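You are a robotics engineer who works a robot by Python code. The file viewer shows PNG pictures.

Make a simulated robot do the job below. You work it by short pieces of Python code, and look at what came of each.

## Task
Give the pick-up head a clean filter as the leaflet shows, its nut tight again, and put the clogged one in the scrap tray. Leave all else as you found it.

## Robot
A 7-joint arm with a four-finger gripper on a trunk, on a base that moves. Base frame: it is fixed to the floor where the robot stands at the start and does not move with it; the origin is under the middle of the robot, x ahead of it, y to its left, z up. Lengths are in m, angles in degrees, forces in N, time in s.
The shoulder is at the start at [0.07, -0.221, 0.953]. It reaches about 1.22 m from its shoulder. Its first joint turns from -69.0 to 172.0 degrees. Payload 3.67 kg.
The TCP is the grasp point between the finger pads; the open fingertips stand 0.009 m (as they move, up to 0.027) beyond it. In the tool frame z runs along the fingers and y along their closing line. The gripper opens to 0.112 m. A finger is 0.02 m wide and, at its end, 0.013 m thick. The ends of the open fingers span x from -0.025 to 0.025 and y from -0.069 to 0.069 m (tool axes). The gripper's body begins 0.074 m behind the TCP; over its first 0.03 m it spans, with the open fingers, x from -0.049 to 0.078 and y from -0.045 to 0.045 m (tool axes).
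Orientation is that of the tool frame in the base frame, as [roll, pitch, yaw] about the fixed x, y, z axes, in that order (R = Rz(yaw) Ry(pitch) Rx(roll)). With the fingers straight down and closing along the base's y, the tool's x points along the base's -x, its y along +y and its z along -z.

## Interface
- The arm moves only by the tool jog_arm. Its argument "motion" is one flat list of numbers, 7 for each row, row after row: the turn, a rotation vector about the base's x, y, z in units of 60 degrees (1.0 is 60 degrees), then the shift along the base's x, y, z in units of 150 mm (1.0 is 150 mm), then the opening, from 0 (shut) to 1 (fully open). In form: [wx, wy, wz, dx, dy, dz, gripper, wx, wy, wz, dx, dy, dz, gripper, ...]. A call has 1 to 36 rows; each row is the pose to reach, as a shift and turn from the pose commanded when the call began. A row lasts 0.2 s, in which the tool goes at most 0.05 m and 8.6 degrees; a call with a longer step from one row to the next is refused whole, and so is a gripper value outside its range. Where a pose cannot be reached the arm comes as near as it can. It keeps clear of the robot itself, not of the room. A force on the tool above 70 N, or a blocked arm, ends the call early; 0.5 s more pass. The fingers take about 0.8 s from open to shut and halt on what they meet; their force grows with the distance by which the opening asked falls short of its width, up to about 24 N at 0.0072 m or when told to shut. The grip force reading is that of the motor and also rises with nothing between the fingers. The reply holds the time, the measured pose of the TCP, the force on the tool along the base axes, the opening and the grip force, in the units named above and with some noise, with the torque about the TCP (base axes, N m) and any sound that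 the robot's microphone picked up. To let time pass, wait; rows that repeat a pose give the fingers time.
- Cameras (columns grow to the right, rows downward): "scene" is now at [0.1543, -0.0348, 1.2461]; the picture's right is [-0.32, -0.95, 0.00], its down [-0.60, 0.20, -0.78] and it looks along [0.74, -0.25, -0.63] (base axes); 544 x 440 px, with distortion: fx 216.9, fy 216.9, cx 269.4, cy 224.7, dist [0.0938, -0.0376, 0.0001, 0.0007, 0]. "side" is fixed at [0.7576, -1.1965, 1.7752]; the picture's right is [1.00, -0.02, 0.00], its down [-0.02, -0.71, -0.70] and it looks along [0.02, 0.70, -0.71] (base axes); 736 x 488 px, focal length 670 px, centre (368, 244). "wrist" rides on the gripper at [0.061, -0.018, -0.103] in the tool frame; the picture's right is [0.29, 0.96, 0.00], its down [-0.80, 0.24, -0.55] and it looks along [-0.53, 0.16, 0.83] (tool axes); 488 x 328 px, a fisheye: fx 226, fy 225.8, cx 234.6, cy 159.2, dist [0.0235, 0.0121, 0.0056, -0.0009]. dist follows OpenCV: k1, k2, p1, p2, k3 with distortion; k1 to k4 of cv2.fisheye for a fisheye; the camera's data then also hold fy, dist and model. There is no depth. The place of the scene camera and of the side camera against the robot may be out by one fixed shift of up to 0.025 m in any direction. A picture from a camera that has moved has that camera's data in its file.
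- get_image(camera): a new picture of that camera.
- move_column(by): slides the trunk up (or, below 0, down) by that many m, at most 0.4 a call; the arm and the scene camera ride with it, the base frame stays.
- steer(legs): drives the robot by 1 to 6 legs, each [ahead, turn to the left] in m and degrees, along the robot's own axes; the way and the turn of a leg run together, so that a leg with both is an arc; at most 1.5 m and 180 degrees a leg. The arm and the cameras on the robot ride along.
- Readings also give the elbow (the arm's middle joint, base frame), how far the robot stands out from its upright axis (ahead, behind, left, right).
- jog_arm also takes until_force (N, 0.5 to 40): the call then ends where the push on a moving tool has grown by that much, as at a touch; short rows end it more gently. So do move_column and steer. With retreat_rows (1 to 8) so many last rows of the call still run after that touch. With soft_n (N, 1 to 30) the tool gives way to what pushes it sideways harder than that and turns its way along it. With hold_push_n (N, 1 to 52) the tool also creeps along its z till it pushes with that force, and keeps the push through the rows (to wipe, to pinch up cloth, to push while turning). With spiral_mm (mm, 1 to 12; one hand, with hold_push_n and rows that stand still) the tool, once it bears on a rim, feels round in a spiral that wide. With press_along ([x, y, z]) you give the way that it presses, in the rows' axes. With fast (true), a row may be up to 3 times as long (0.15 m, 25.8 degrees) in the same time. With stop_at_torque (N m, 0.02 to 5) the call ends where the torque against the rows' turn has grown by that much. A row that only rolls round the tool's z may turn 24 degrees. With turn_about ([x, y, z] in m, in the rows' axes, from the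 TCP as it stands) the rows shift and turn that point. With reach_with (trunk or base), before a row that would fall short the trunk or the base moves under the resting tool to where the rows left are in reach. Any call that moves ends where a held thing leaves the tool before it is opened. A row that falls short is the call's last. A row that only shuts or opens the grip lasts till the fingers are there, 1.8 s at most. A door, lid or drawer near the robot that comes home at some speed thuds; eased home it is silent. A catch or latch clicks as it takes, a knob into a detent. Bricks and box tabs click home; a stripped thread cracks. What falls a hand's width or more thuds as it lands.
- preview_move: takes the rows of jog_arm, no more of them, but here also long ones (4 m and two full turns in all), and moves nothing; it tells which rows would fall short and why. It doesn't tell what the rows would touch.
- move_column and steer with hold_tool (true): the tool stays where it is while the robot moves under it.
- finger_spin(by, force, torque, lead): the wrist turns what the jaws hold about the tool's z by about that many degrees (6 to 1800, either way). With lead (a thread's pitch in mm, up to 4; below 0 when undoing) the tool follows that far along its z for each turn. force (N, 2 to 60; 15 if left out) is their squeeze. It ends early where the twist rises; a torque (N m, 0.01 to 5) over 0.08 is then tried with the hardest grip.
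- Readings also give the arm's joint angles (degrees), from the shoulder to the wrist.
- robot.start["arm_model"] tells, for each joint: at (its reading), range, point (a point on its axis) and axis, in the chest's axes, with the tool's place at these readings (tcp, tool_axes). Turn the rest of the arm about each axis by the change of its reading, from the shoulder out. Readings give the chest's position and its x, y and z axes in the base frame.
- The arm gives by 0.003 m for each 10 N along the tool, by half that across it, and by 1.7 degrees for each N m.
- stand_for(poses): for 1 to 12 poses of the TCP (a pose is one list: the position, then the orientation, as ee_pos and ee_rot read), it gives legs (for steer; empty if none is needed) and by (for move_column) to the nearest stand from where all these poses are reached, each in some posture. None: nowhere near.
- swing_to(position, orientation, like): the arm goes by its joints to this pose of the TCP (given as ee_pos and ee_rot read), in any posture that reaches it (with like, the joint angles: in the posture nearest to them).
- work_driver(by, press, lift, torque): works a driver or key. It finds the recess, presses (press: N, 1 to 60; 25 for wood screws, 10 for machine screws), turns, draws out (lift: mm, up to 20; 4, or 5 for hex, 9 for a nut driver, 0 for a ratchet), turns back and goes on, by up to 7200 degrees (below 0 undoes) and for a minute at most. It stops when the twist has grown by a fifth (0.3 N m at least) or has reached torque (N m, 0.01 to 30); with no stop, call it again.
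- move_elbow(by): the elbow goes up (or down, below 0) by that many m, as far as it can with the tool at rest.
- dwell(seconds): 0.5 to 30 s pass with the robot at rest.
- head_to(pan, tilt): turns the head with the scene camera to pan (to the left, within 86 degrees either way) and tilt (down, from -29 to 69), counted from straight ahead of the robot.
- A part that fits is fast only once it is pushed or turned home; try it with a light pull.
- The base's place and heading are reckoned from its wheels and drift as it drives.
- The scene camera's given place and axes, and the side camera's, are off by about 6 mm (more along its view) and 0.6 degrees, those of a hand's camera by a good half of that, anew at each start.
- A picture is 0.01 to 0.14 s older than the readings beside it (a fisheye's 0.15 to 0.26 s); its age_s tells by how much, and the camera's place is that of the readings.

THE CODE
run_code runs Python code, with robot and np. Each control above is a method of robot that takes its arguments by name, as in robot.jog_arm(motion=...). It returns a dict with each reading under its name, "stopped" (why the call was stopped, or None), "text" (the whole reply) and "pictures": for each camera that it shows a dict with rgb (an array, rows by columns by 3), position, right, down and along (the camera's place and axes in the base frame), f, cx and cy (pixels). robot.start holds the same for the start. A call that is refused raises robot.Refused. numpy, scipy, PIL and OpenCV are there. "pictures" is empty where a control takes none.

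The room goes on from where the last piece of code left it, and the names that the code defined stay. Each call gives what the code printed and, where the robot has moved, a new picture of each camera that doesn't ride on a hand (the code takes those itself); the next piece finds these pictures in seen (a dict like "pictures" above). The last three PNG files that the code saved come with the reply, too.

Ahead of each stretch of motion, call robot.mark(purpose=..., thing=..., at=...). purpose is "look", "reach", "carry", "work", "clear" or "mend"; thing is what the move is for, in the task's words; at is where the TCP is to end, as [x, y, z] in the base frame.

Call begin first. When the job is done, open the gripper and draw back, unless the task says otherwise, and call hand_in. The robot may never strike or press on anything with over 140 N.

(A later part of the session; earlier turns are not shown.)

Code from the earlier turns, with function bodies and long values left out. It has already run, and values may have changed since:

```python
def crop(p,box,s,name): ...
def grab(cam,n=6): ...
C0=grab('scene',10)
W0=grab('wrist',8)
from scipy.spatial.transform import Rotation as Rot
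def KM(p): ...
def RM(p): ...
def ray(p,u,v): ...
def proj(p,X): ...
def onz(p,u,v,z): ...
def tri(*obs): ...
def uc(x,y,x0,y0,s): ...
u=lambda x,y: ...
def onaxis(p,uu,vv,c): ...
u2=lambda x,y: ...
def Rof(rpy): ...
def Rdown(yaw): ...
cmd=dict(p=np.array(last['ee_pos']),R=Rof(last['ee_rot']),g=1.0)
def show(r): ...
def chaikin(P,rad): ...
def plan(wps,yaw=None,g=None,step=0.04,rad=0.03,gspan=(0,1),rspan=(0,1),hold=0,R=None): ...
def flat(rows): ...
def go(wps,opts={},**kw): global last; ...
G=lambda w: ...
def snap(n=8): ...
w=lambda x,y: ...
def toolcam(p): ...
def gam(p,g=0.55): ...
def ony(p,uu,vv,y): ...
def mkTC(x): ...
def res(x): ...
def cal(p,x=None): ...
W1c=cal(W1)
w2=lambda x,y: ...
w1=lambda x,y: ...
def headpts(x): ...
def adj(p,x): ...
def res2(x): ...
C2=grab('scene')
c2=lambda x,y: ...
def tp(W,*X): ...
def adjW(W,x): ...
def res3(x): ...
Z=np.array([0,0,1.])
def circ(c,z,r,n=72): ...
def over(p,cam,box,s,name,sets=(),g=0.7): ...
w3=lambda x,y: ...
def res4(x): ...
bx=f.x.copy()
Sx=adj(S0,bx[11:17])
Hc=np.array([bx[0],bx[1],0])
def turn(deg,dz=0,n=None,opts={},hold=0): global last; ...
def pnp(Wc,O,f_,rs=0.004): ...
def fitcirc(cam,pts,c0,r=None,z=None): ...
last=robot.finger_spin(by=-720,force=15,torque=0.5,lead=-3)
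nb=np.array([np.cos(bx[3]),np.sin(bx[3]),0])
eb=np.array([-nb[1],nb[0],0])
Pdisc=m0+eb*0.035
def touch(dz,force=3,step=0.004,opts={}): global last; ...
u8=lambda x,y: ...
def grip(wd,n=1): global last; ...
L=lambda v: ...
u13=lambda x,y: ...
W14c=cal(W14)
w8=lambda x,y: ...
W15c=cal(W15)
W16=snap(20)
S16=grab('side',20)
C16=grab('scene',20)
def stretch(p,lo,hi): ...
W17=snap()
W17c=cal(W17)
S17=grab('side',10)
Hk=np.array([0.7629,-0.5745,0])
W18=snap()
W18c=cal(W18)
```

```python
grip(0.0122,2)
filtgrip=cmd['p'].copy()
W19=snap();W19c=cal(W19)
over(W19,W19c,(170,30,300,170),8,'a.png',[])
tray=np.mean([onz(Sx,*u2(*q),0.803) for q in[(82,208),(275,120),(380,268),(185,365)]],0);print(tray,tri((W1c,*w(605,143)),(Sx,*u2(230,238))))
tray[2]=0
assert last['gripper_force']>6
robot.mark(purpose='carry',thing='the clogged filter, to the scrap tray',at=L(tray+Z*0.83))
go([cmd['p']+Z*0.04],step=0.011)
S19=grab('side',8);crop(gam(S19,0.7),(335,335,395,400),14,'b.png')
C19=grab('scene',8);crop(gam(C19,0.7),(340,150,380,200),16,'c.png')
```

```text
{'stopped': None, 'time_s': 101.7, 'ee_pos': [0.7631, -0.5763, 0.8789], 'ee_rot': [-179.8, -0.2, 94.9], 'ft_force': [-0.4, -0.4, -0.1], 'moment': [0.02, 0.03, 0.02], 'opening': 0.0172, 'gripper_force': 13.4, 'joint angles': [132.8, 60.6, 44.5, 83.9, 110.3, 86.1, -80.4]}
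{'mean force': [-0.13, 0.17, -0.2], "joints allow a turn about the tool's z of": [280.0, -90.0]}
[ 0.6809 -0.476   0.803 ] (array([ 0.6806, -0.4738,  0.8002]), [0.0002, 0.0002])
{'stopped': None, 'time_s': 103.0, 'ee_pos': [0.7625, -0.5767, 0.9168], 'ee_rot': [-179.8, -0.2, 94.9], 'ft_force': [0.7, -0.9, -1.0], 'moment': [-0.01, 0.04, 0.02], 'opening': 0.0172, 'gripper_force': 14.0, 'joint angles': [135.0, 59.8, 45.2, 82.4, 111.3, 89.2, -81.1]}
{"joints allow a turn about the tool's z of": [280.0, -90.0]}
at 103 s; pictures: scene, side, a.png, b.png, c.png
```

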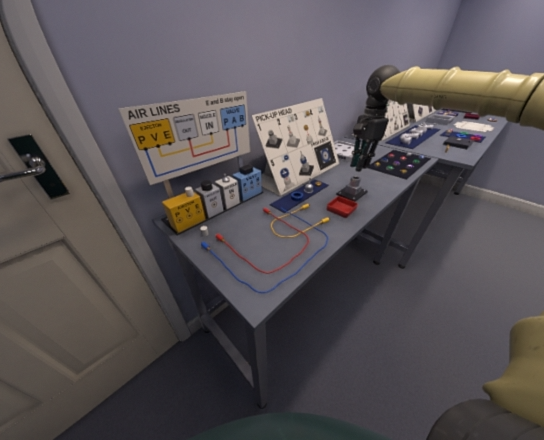

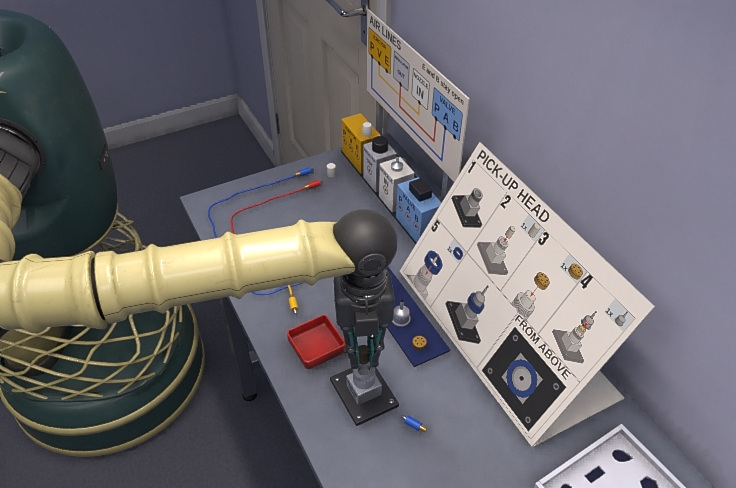

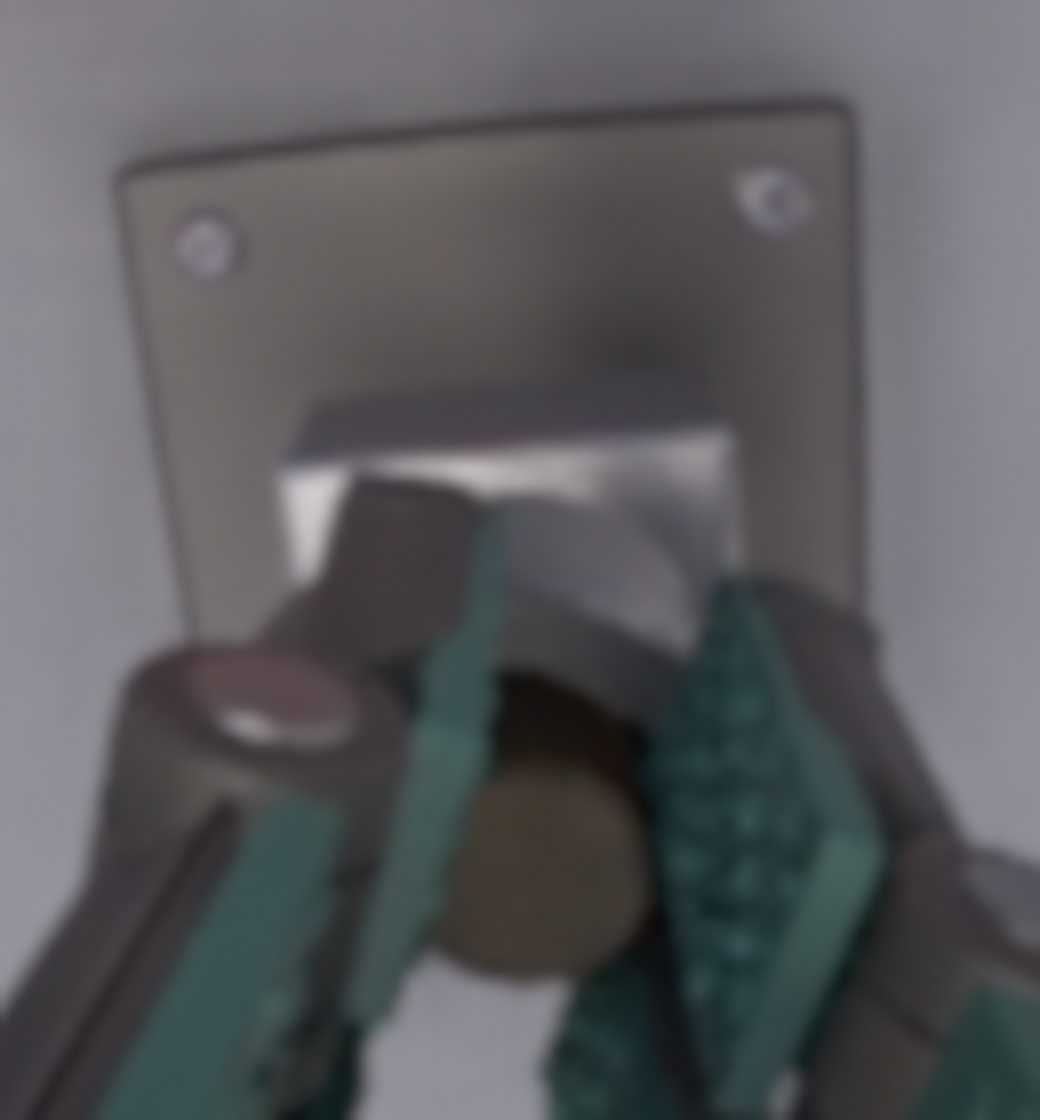

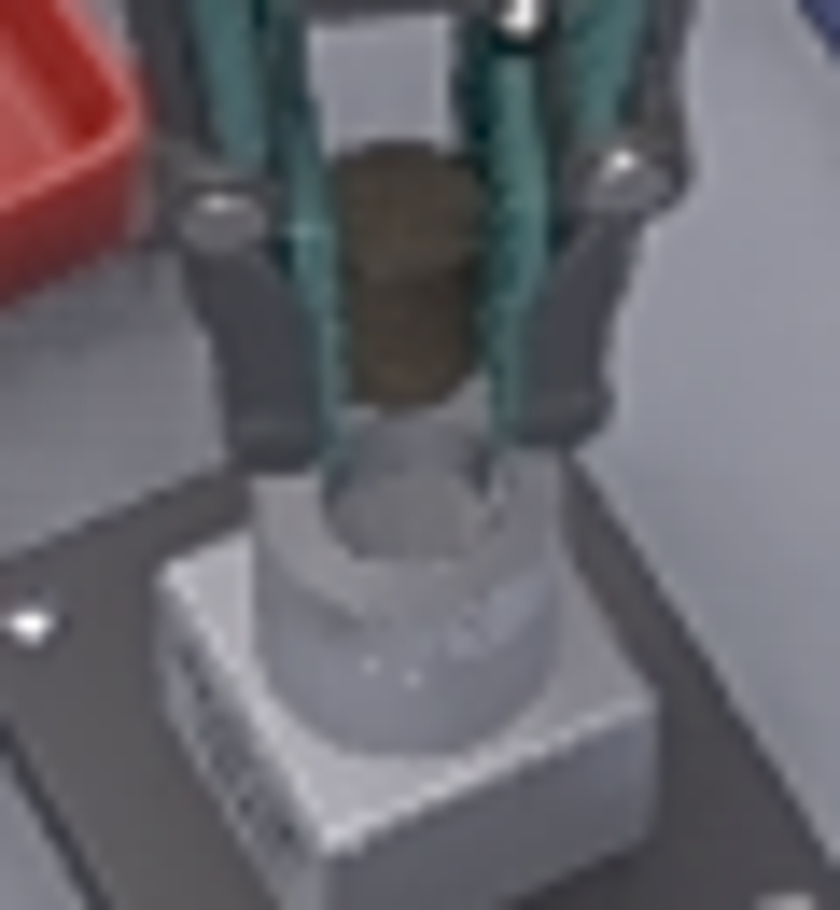

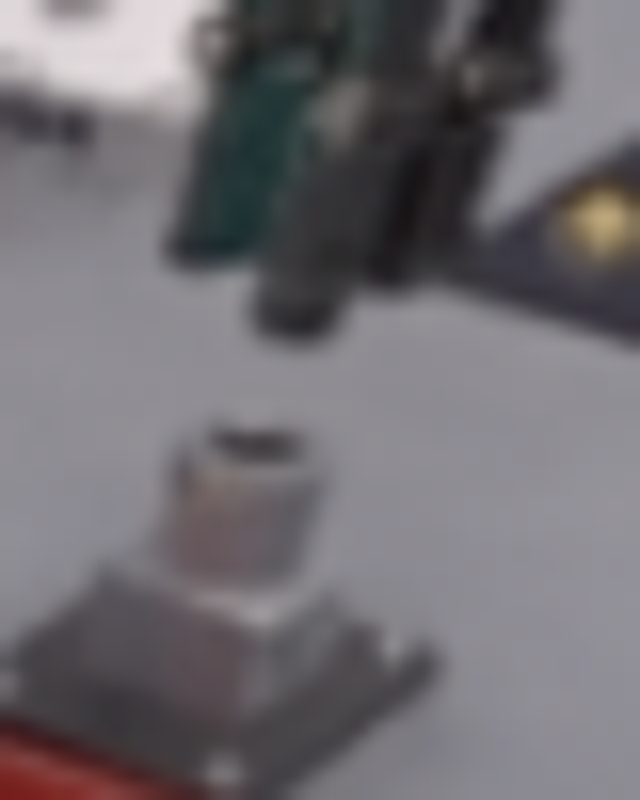

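```python
tray=np.array([0.6805,-0.4745,0])
go([tray+Z*0.905,tray+Z*0.838],yaw=119,rspan=(0,0.8),rad=0.04,step=0.03)
touch(-0.018,force=2.5,step=0.002)
W20=snap();W20c=cal(W20);print(W20c['tcp'],cmd['p'])
over(W20,W20c,(150,30,320,230),5,'a.png',[])
Cx=adj(C2,bx[17:23])
crop(C2,(190,215,220,245),20,'b.png')
print(tri((Sx,*uc(307,455,280,90,6)),(adj(C0,bx[17:23]),*uc(421,690,120,90,5)),(cal(W0),*uc(98,366,0,0,2))), onz(Sx,*uc(307,455,280,90,6),0.807))
print('ejector',[onz(Sx,*uc(*q,280,90,6),0.781) for q in[(368,378),(815,925)]])
```

```text
{'stopped': None, 'time_s': 105.3, 'ee_pos': [0.6799, -0.4758, 0.8358], 'ee_rot': [-179.8, 0.3, 118.7], 'ft_force': [-0.5, -0.5, 0.0], 'moment': [-0.04, 0.0, 0.0], 'opening': 0.0172, 'gripper_force': 13.9, 'joint angles': [135.9, 66.2, 44.3, 104.7, 105.6, 83.9, -88.2]}
{"joints allow a turn about the tool's z of": [300.0, -80.0]}
{'stopped': "stopped in row 8: the force on the tool changed by as much as was asked; the commanded pose now lies on the row's line, as far along as the tool got", 'time_s': 107.4, 'ee_pos': [0.6798, -0.4766, 0.8241], 'ee_rot': [-179.8, 0.3, 118.7], 'ft_force': [-0.1, -0.3, -0.3], 'moment': [0.0, 0.02, 0.02], 'opening': 0.0172, 'gripper_force': 13.4, 'joint angles': [135.2, 66.4, 43.9, 105.0, 105.0, 82.9, -88.1]}
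{"joints allow a turn about the tool's z of": [300.0, -80.0], 'stopped in row 8': "the force on the tool changed by as much as was asked; the commanded pose now lies on the row's line, as far along as the tool got"}
cmd [ 0.6805 -0.4745  0.8263]
[ 0.6806 -0.475   0.8222] [ 0.6805 -0.4745  0.8263]
(array([ 0.7005, -0.0041,  0.8066]), [0.0027, 0.0051, 0.0047]) [ 0.6992 -0.0007  0.807 ]
ejector [array([0.7208, 0.0798, 0.781 ]), array([ 0.8752, -0.2272,  0.781 ])]
at 107 s; pictures: scene, side, a.png, b.png
```

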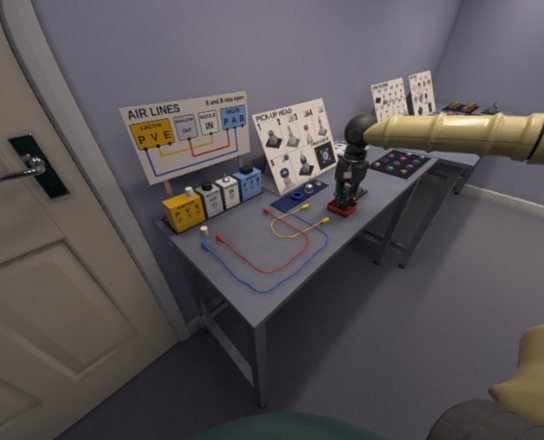

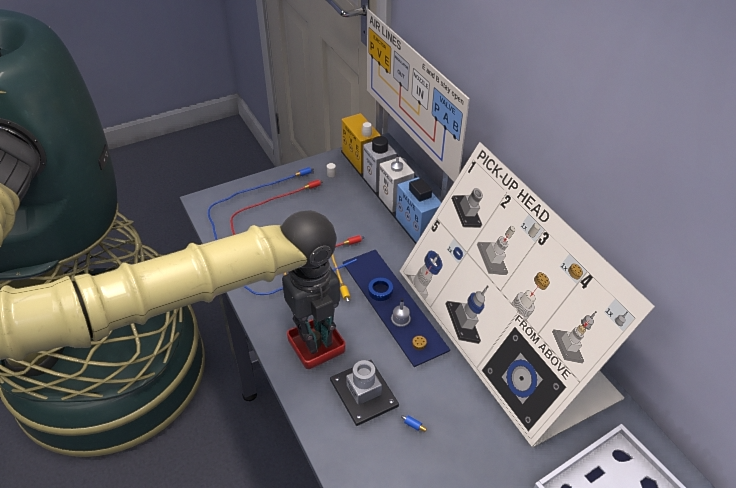

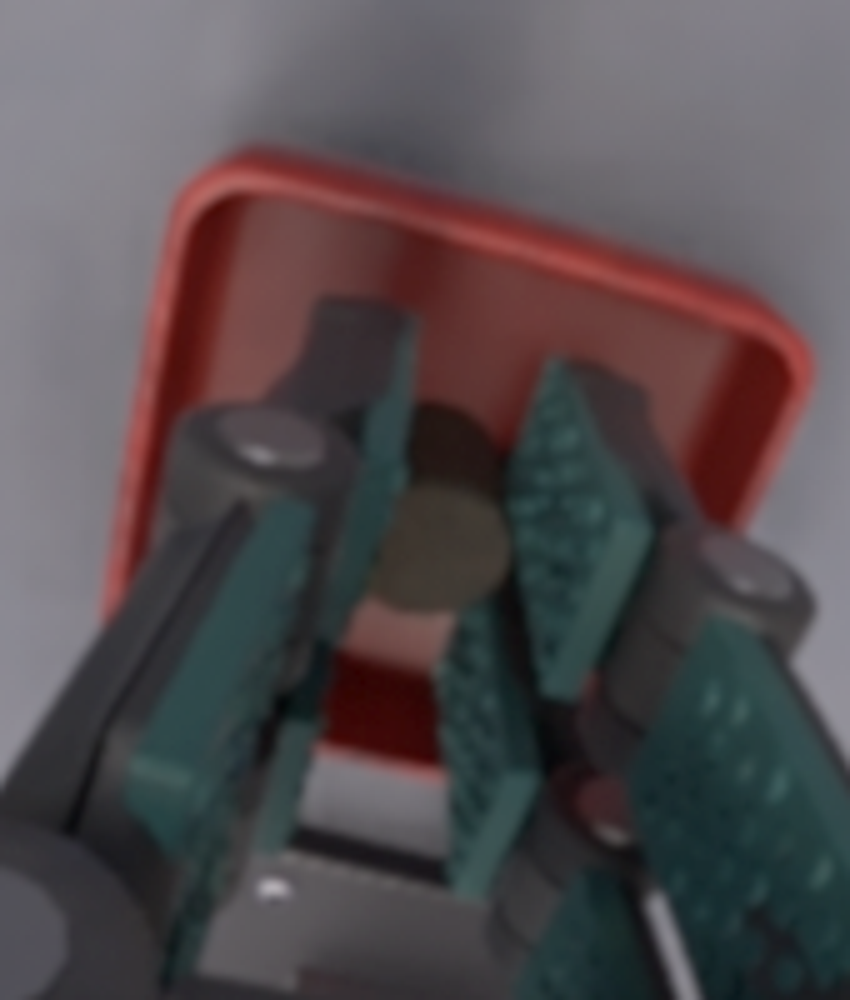

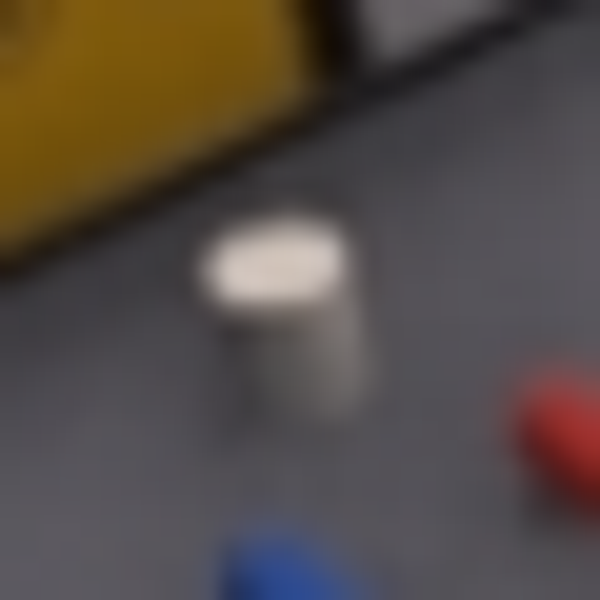

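```python
cmd['p'][2]=0.8237
robot.mark(purpose='clear',thing='the clogged filter',at=L(cmd['p']))
grip(0.028)
F=np.array([0.699,-0.002,0])
robot.mark(purpose='reach',thing='the clean filter',at=L(F+Z*0.823))
go([tray+Z*0.90,F+Z*0.915-nb*0.015,F+Z*0.86],yaw=117,g=G(0.034),gspan=(0.3,0.6),rad=0.04,step=0.046,hold=2)
W21=snap();W21c=cal(W21);print(W21c['tcp'],cmd['p'])
over(W21,W21c,(170,30,300,170),8,'a.png',[circ(W21c['tcp'],0.807,0.0095)])
over(W21,W21c,(0,0,488,328),2,'b.png',[])
```

```text
{'stopped': None, 'time_s': 108.1, 'ee_pos': [0.6796, -0.4766, 0.8238], 'ee_rot': [-179.8, 0.2, 118.7], 'ft_force': [0.2, -0.6, -0.2], 'moment': [-0.01, -0.01, 0.01], 'opening': 0.0282, 'gripper_force': 0.1, 'joint angles': [135.2, 66.4, 43.9, 105.0, 105.0, 82.8, -88.1]}
{'mean force': [0.25, 0.08, -0.11], "joints allow a turn about the tool's z of": [300.0, -80.0]}
{'stopped': None, 'time_s': 112.4, 'ee_pos': [0.6986, -0.0035, 0.8622], 'ee_rot': [-179.9, 0.0, 117.1], 'ft_force': [0.2, -0.4, -0.3], 'moment': [-0.03, -0.01, 0.02], 'opening': 0.0325, 'gripper_force': 0.0, 'joint angles': [126.8, 23.6, 58.0, 103.3, 120.9, 70.1, -52.6]}
{'mean force': [-0.17, 0.04, 0.12], "joints allow a turn about the tool's z of": [250.0, -120.0]}
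[ 0.6979 -0.0029  0.8605] [ 0.699 -0.002  0.86 ]
at 112 s; pictures: scene, side, a.png, b.png
```

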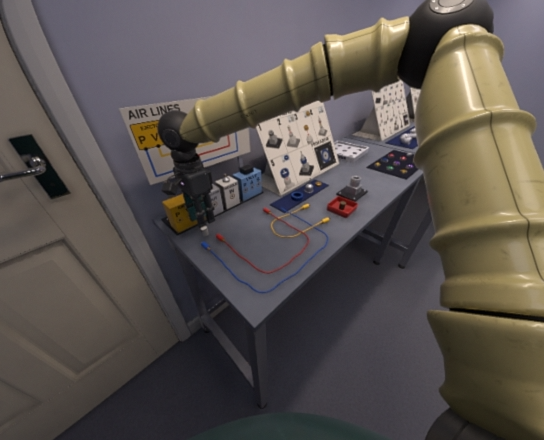

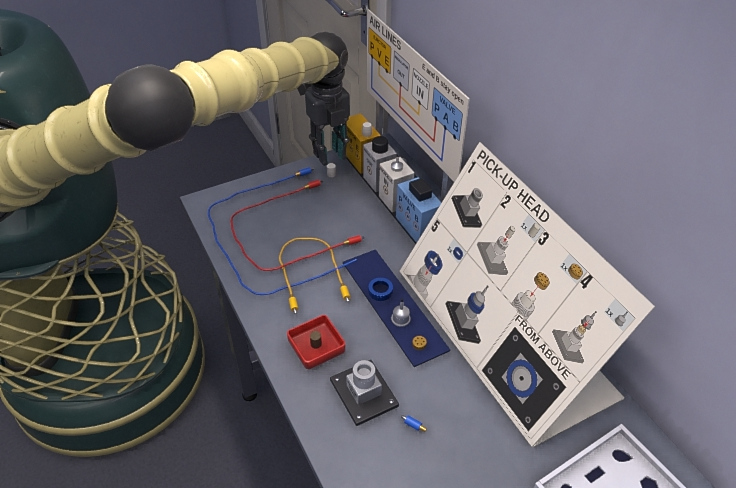

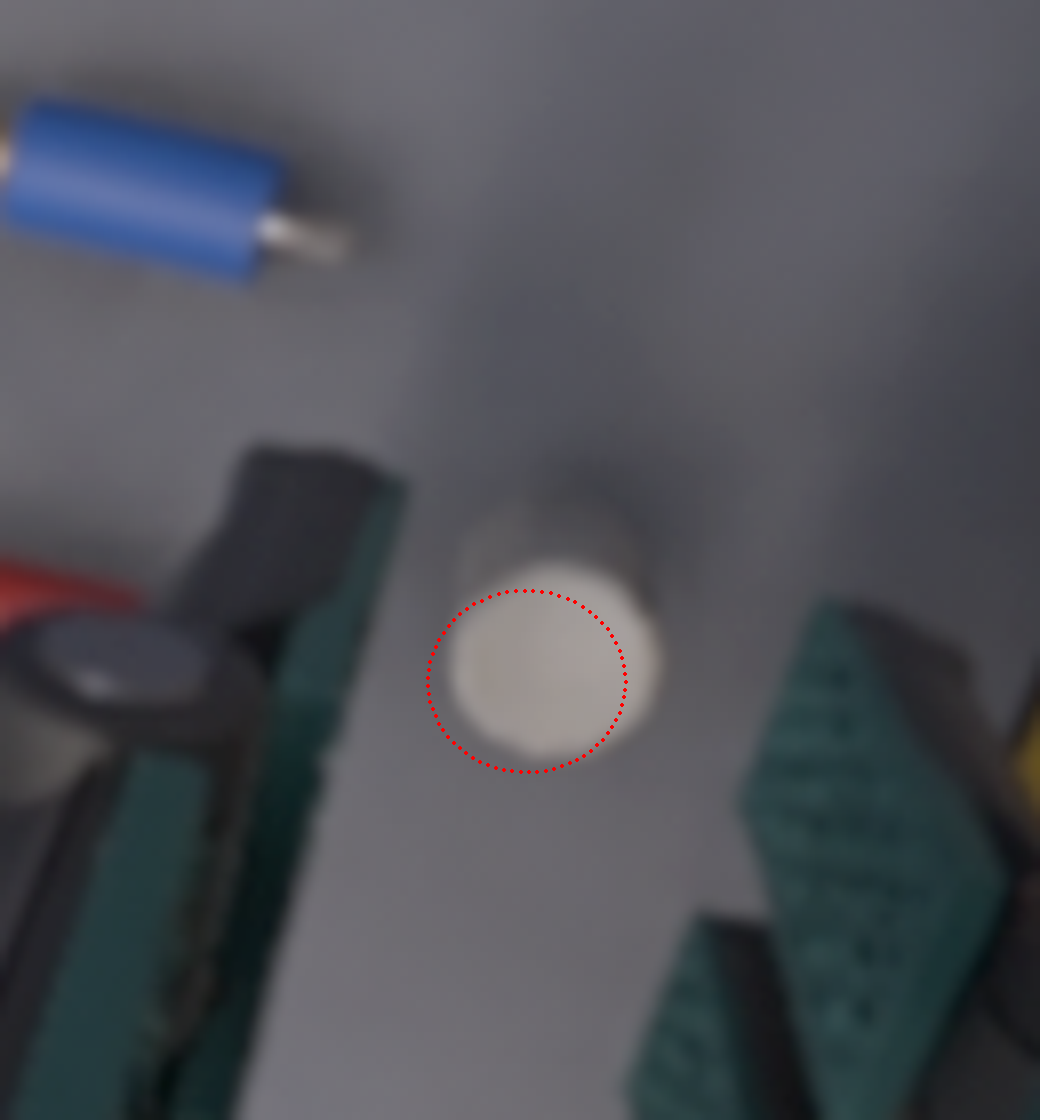

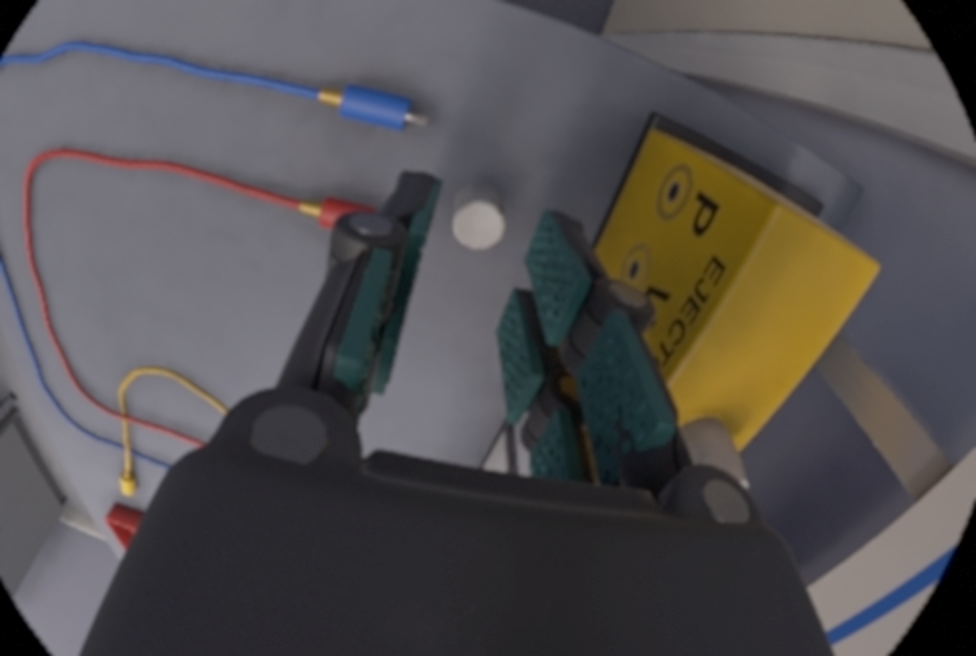

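```python
c_,z_,r_=fitcirc(W21c,[w8(*q) for q in[(449,660),(660,660),(555,563),(555,757)]],[*F[:2],0.807,0.01],z=0.807);print(c_,r_)
d=np.r_[c_-W21c['tcp'][:2],0];print(d)
print('plug',onz(W21c,*w8(140,605),0.79),'ej',np.dot(onz(W21c,*uc(655,130,0,0,2),0.785)-np.r_[c_,0],nb),np.dot(onz(W21c,*uc(778,204,0,0,2),0.875)-np.r_[c_,0],nb))
go([F+d+Z*0.842,F+d+Z*0.8228],step=0.014,hold=2)
W22=snap();W22c=cal(W22);print(W22c['tcp'],cmd['p'])
over(W22,W22c,(170,30,300,170),8,'a.png',[circ(W22c['tcp'],W22c['tcp'][2]-0.0155,0.0097)])
```

```text
[0.6983 0.0005] 0.010065490348073318
[0.0004 0.0034 0.    ]
plug [ 0.6667 -0.0291  0.79  ] ej 0.05947705096628474 0.05902670772087918
{'stopped': None, 'time_s': 113.7, 'ee_pos': [0.6993, -0.0004, 0.8235], 'ee_rot': [-179.9, 0.1, 117.1], 'ft_force': [-0.2, 0.9, -0.2], 'moment': [0.02, -0.01, -0.02], 'opening': 0.0325, 'gripper_force': 0.0, 'joint angles': [124.6, 23.0, 56.7, 104.0, 118.6, 67.4, -51.4]}
{'mean force': [-0.12, -0.09, -0.02], "joints allow a turn about the tool's z of": [250.0, -120.0]}
[0.699  0.0002 0.8224] [0.6994 0.0014 0.8228]
at 114 s; pictures: scene, side, a.png
```

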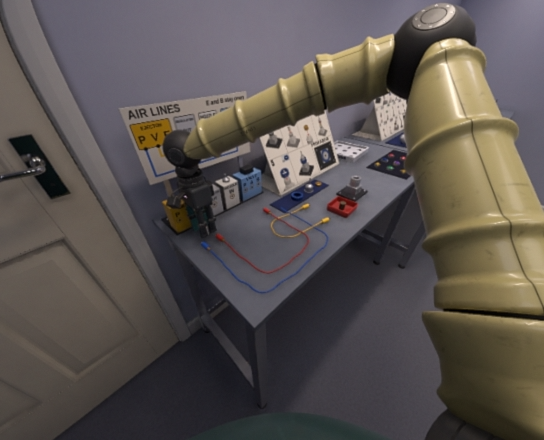

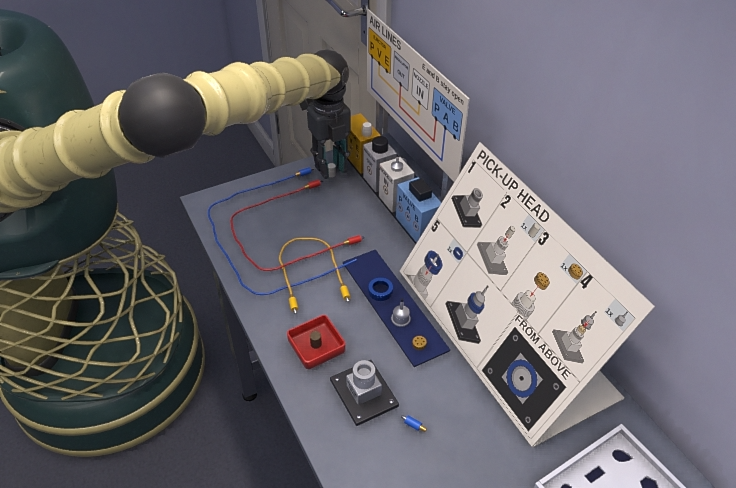

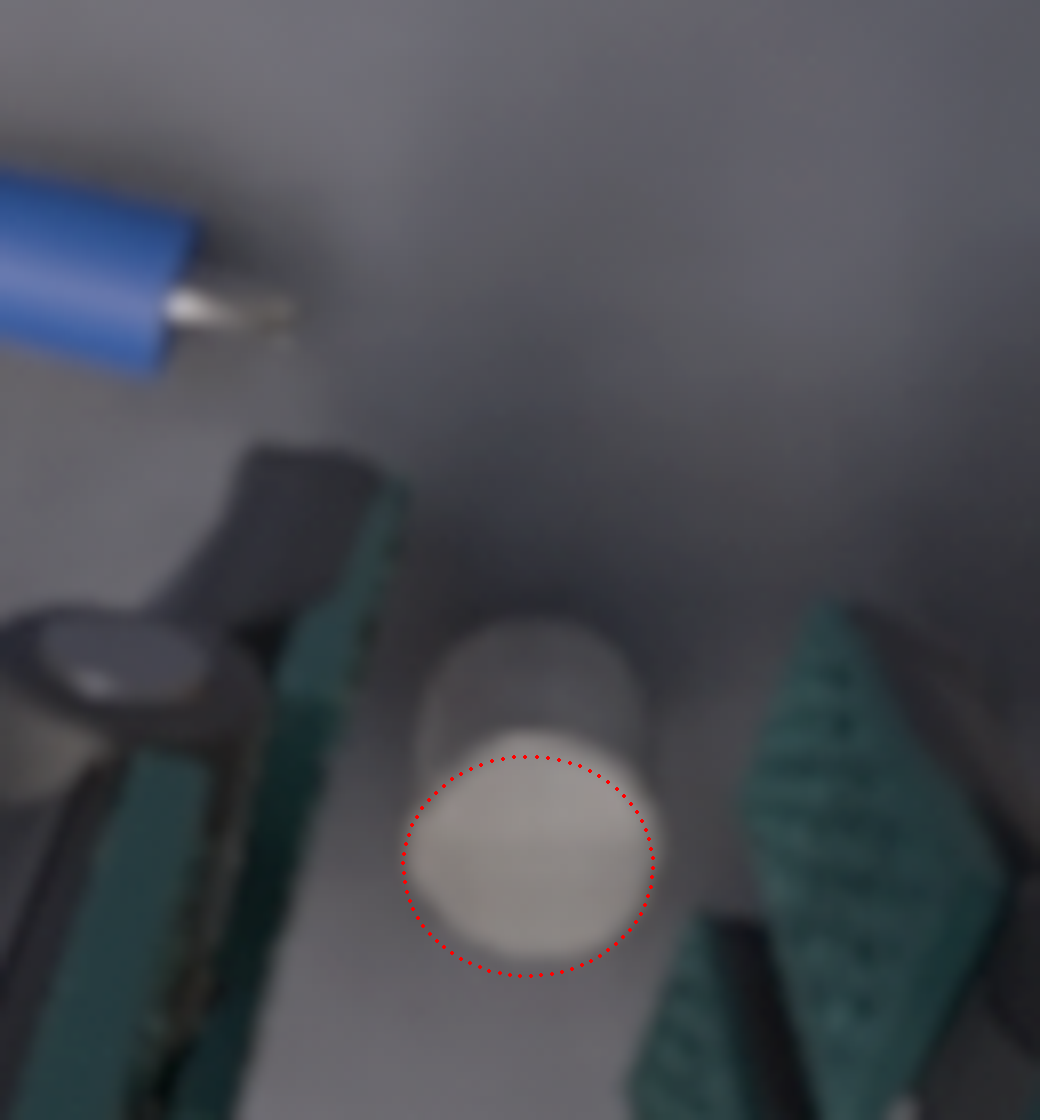

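```python
go([cmd['p']+eb*0.0008],g=G(0.0122),hold=3)
W23=snap();W23c=cal(W23);print(W23c['tcp'],cmd['p'])
over(W23,W23c,(170,30,300,170),8,'a.png',[circ(W23c['tcp'],W23c['tcp'][2]-0.0155,0.0097)])
over(W19,W19c,(170,30,300,170),8,'b.png',[circ(W19c['tcp'],W19c['tcp'][2]-0.0155,0.0097)])
```

```text
{'stopped': None, 'time_s': 115.3, 'ee_pos': [0.6981, -0.0001, 0.8227], 'ee_rot': [-179.9, 0.0, 117.1], 'ft_force': [-0.8, 0.4, 0.5], 'moment': [0.0, 0.02, -0.02], 'opening': 0.0167, 'gripper_force': 13.9, 'joint angles': [124.6, 22.9, 56.7, 104.1, 118.6, 67.4, -51.3]}
{'mean force': [0.03, -0.12, 0.25], "joints allow a turn about the tool's z of": [250.0, -130.0]}
[ 0.6987 -0.0008  0.8223] [0.699  0.0021 0.8228]
at 115 s; pictures: scene, side, a.png, b.png
```

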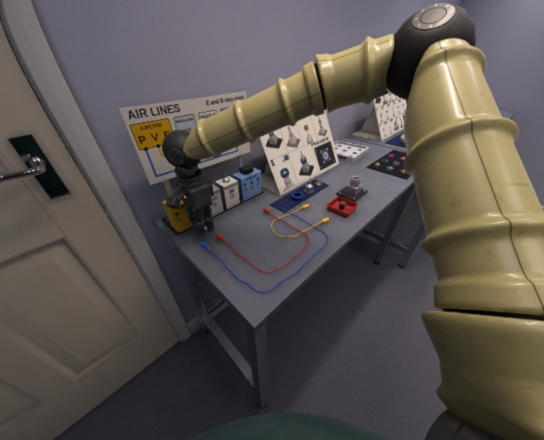

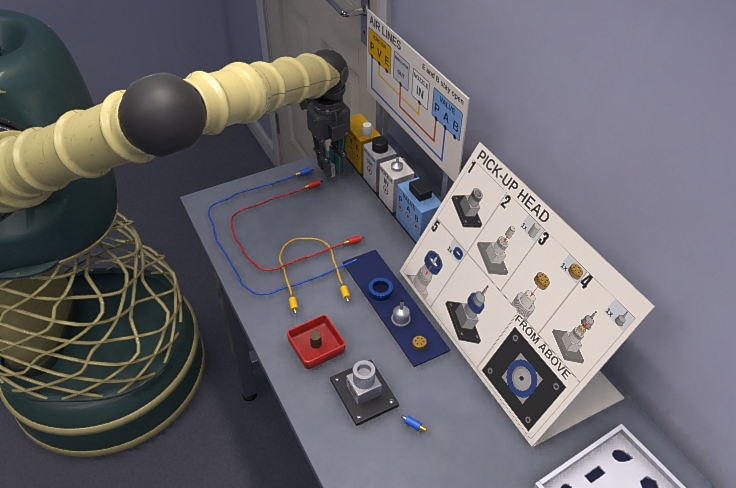

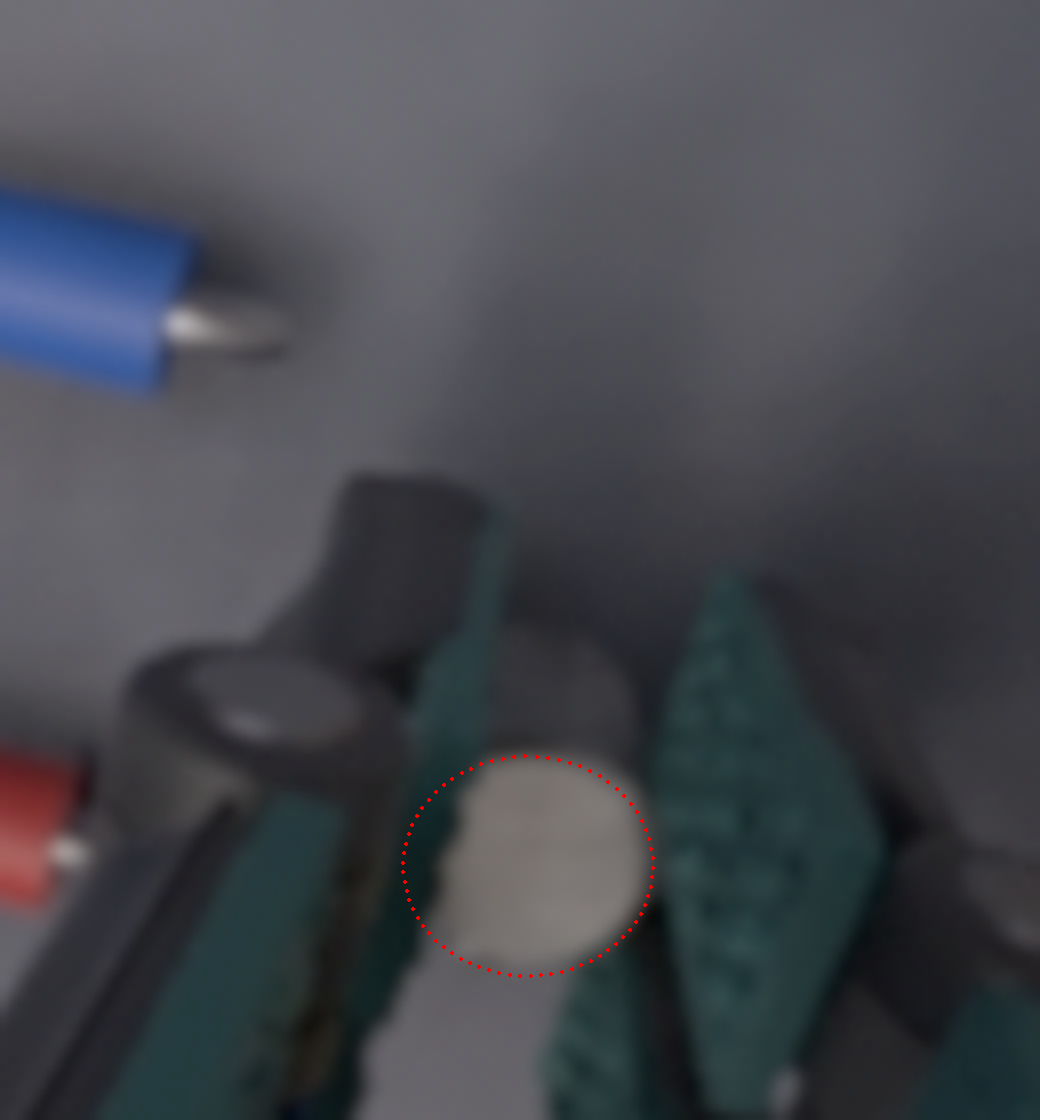

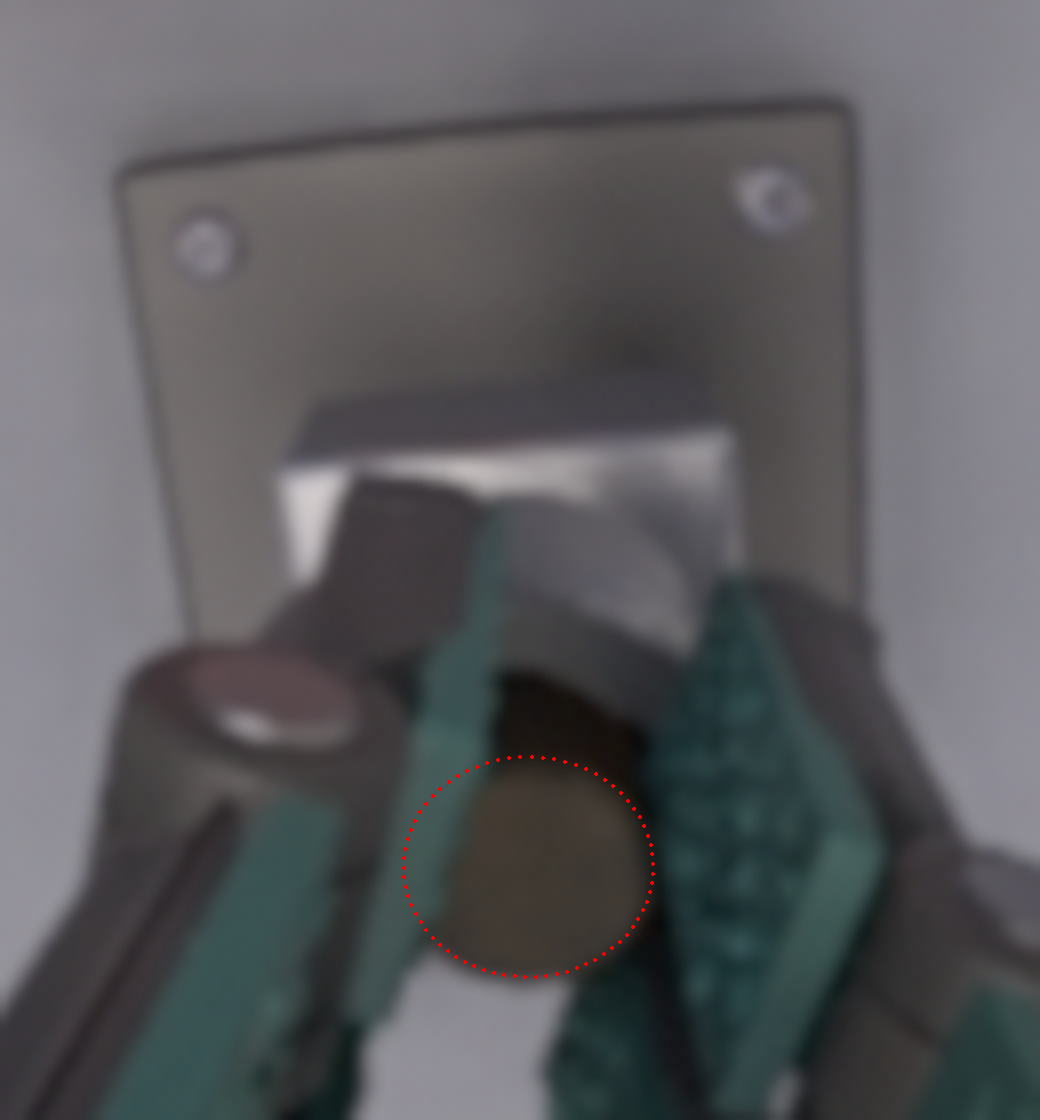

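```python
robot.mark(purpose='carry',thing='the clean filter, into the pick-up head',at=L(Hk+Z*0.88))
go([cmd['p']+Z*0.09-nb*0.005,Hk+Z*0.94,Hk+Z*0.899],yaw=95,rspan=(0.2,0.9),rad=0.04,step=0.046,hold=2)
W24=snap();W24c=cal(W24);print(W24c['tcp'],cmd['p'])
over(W24,W24c,(170,30,300,170),8,'a.png',[list(headpts(bx).values())])
S24=grab('side',8);crop(gam(S24,0.7),(335,335,395,400),14,'b.png')
```

```text
{'stopped': None, 'time_s': 120.0, 'ee_pos': [0.7631, -0.5777, 0.8976], 'ee_rot': [-180.0, 0.0, 94.9], 'ft_force': [-1.0, -0.2, -0.3], 'moment': [0.0, 0.01, 0.02], 'opening': 0.0167, 'gripper_force': 13.6, 'joint angles': [134.7, 60.0, 43.7, 83.3, 111.0, 87.1, -80.8]}
{'mean force': [0.16, -0.01, -0.27], "joints allow a turn about the tool's z of": [280.0, -90.0]}
[ 0.7628 -0.576   0.8963] [ 0.7629 -0.5745  0.899 ]
at 120 s; pictures: scene, side, a.png, b.png
```

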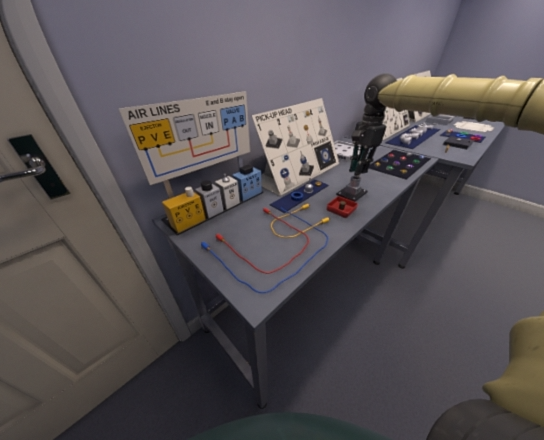

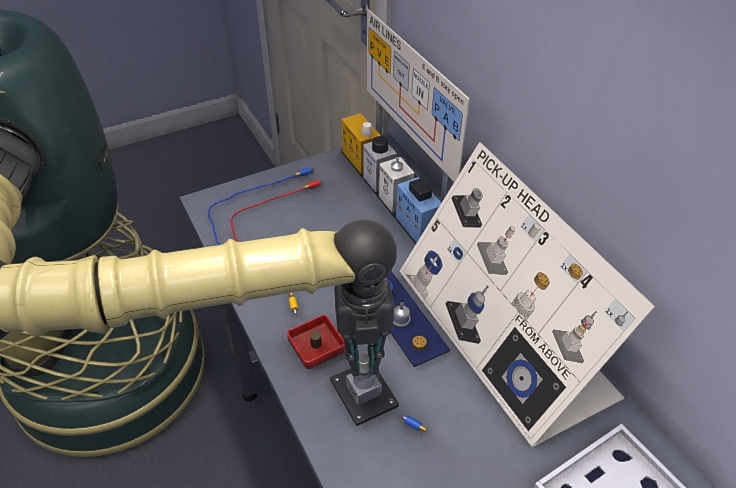

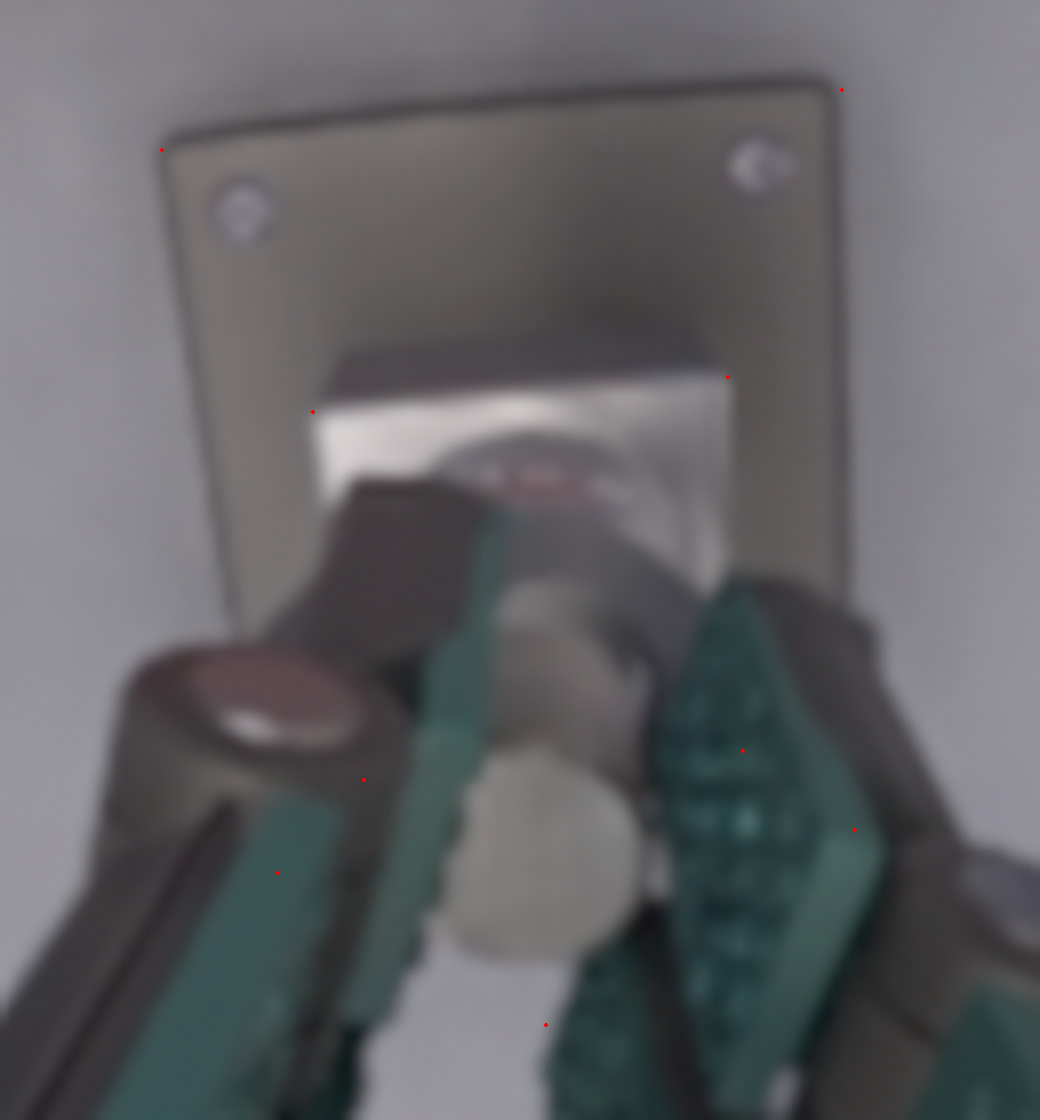

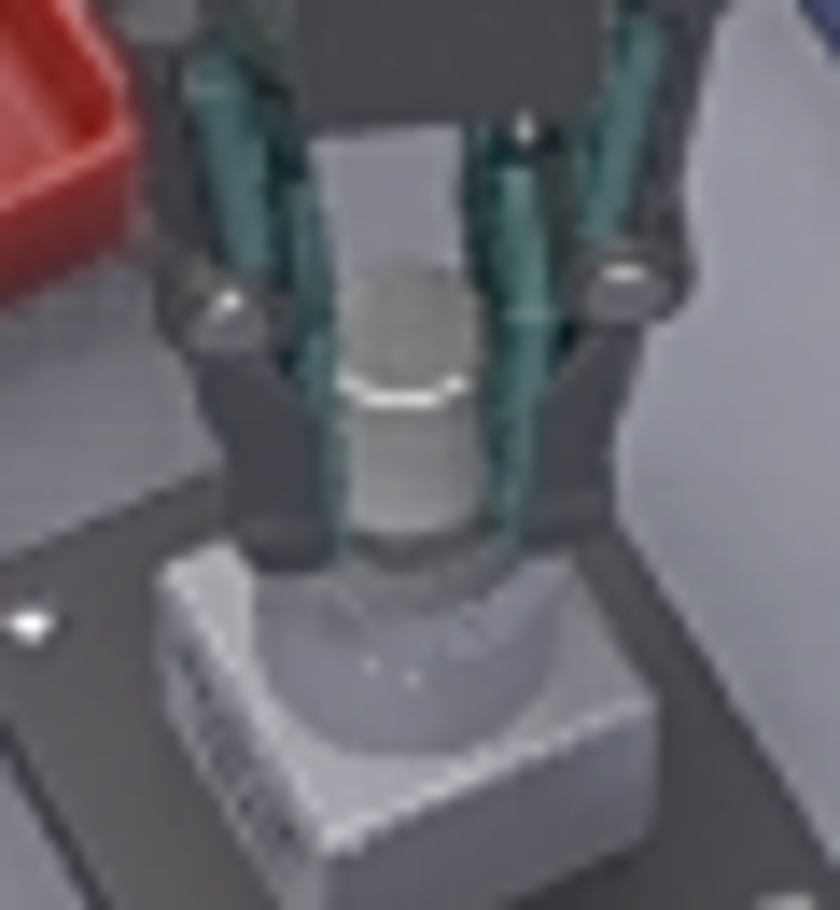

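```python
def fixR(Wc,rpy=(-179.82,-0.05,94.75)):
    dR=(Rof(rpy)*Rot.from_matrix(Wc['Rt']).inv()).as_rotvec();return adjW(Wc,np.r_[0,0,0,dR])
A19=pnp(fixR(W19c),dict(pFL=(110,178),pBL=(855,109),bFL=(274,468),bBL=(733,428)),w8,0.0015)
A15=pnp(fixR(W15c),dict(pFL=(131,180),pBL=(857,112),bBL=(739,424)),w8,0.0015)
A14=pnp(fixR(W14c),dict(pFL=(153,149),pBL=(818,85),bFL=(302,404),bBL=(706,365)),w8,0.0015)
A24=pnp(fixR(W24c),dict(pFL=(156,147),pBL=(835,85),bFL=(312,412),bBL=(724,373)),w8,0.0015)
A18=pnp(fixR(W18c),dict(pFL=(117,175),pBL=(861,105),bBL=(735,424)),w8,0.0015)
print('bore',fitcirc(A18,[w8(*q) for q in[(392,790),(657,785),(525,670),(430,705),(620,703)]],[*Hc[:2],0.865,0.011],z=0.8475))
print('neck',fitcirc(A18,[w8(*q) for q in[(310,790),(745,790),(525,593),(350,900),(420,963),(640,957),(705,900)]],[*Hc[:2],0.865,0.018],z=0.8475))
print('filter top now',onz(A24,*w8(525,856),A24['tcp'][2]-0.0172),tri((A24,*w8(525,856)),(Sx,*uc(408,330,335,335,14))))
```

```text
pnp [ 0.0007 -0.001  -0.0008  0.0001 -0.0002 -0.0002] 1.1 tcp [ 0.7642 -0.5748  0.8767] [-179.8325   -0.0573   94.7396]
pnp [ 0.0002  0.0006 -0.0024  0.0001 -0.0002 -0.0003] 1.5 tcp [ 0.7628 -0.5744  0.8819] [-179.8324   -0.0556   94.731 ]
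pnp [ 0.0012 -0.0007 -0.0002  0.     -0.0002 -0.0004] 0.9 tcp [ 0.7645 -0.5753  0.9014] [-179.8335   -0.0498   94.7249]
pnp [ 0.0006 -0.0002  0.0002 -0.     -0.0004 -0.0004] 1.7 tcp [ 0.7634 -0.5762  0.8964] [-179.8407   -0.0477   94.7273]
pnp [-0.0006 -0.0001  0.0002  0.0001  0.0001 -0.0002] 0.5 tcp [ 0.7639 -0.5753  0.8768] [-179.8149   -0.0539   94.741 ]
bore (array([ 0.7636, -0.5754]), 0.8475, np.float64(0.011205098309184267))
neck (array([ 0.7641, -0.576 ]), 0.8475, np.float64(0.018462251405539098))
filter top now [ 0.763  -0.576   0.8792] (array([ 0.7634, -0.5759,  0.8794]), [0.0005, 0.0005])
at 120 s; pictures: none, as the robot has not moved
```

```python
cmd['p']=A24['tcp'].copy();Hk=np.array([0.7636,-0.5751,0])
def insert(xy,zend,force=3,step=0.002,nfix=1):
    global last
    e0=np.array(last['ee_pos']);dz=zend-cmd['p'][2];n=int(np.ceil(abs(dz)/step));d=np.array(xy[:2])-cmd['p'][:2]
    rows=[[0,0,0,*(d/0.15*min(1,i/nfix)),dz/0.15*i/n,cmd['g']] for i in range(1,n+1)]
    last=robot.jog_arm(motion=flat(rows),until_force=force)
    cmd['p']=cmd['p']+np.r_[d,(last['ee_pos'][2]-e0[2]) if last['stopped'] else dz];show(last);print('cmd',cmd['p'])
insert(Hk,0.8745,force=3)
W25=snap();W25c=cal(W25);print(W25c['tcp'],cmd['p'])
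over(W25,W25c,(170,30,300,170),8,'a.png',[list(headpts(bx).values())])
S25=grab('side',8);crop(gam(S25,0.7),(335,335,395,400),14,'b.png')
```

```text
{'stopped': "stopped in row 11: the force on the tool changed by as much as was asked; the commanded pose now lies on the row's line, as far along as the tool got", 'time_s': 122.6, 'ee_pos': [0.7633, -0.5748, 0.8826], 'ee_rot': [179.9, 0.1, 94.9], 'ft_force': [3.3, -0.3, -0.1], 'moment': [0.02, -0.06, 0.02], 'opening': 0.0167, 'gripper_force': 13.8, 'joint angles': [133.9, 60.4, 43.4, 84.3, 110.4, 85.7, -80.3]}
{"joints allow a turn about the tool's z of": [280.0, -90.0], 'stopped in row 11': "the force on the tool changed by as much as was asked; the commanded pose now lies on the row's line, as far along as the tool got"}
cmd [ 0.7636 -0.5751  0.8814]
[ 0.7623 -0.5747  0.8795] [ 0.7636 -0.5751  0.8814]
at 123 s; pictures: scene, side, a.png, b.png
```

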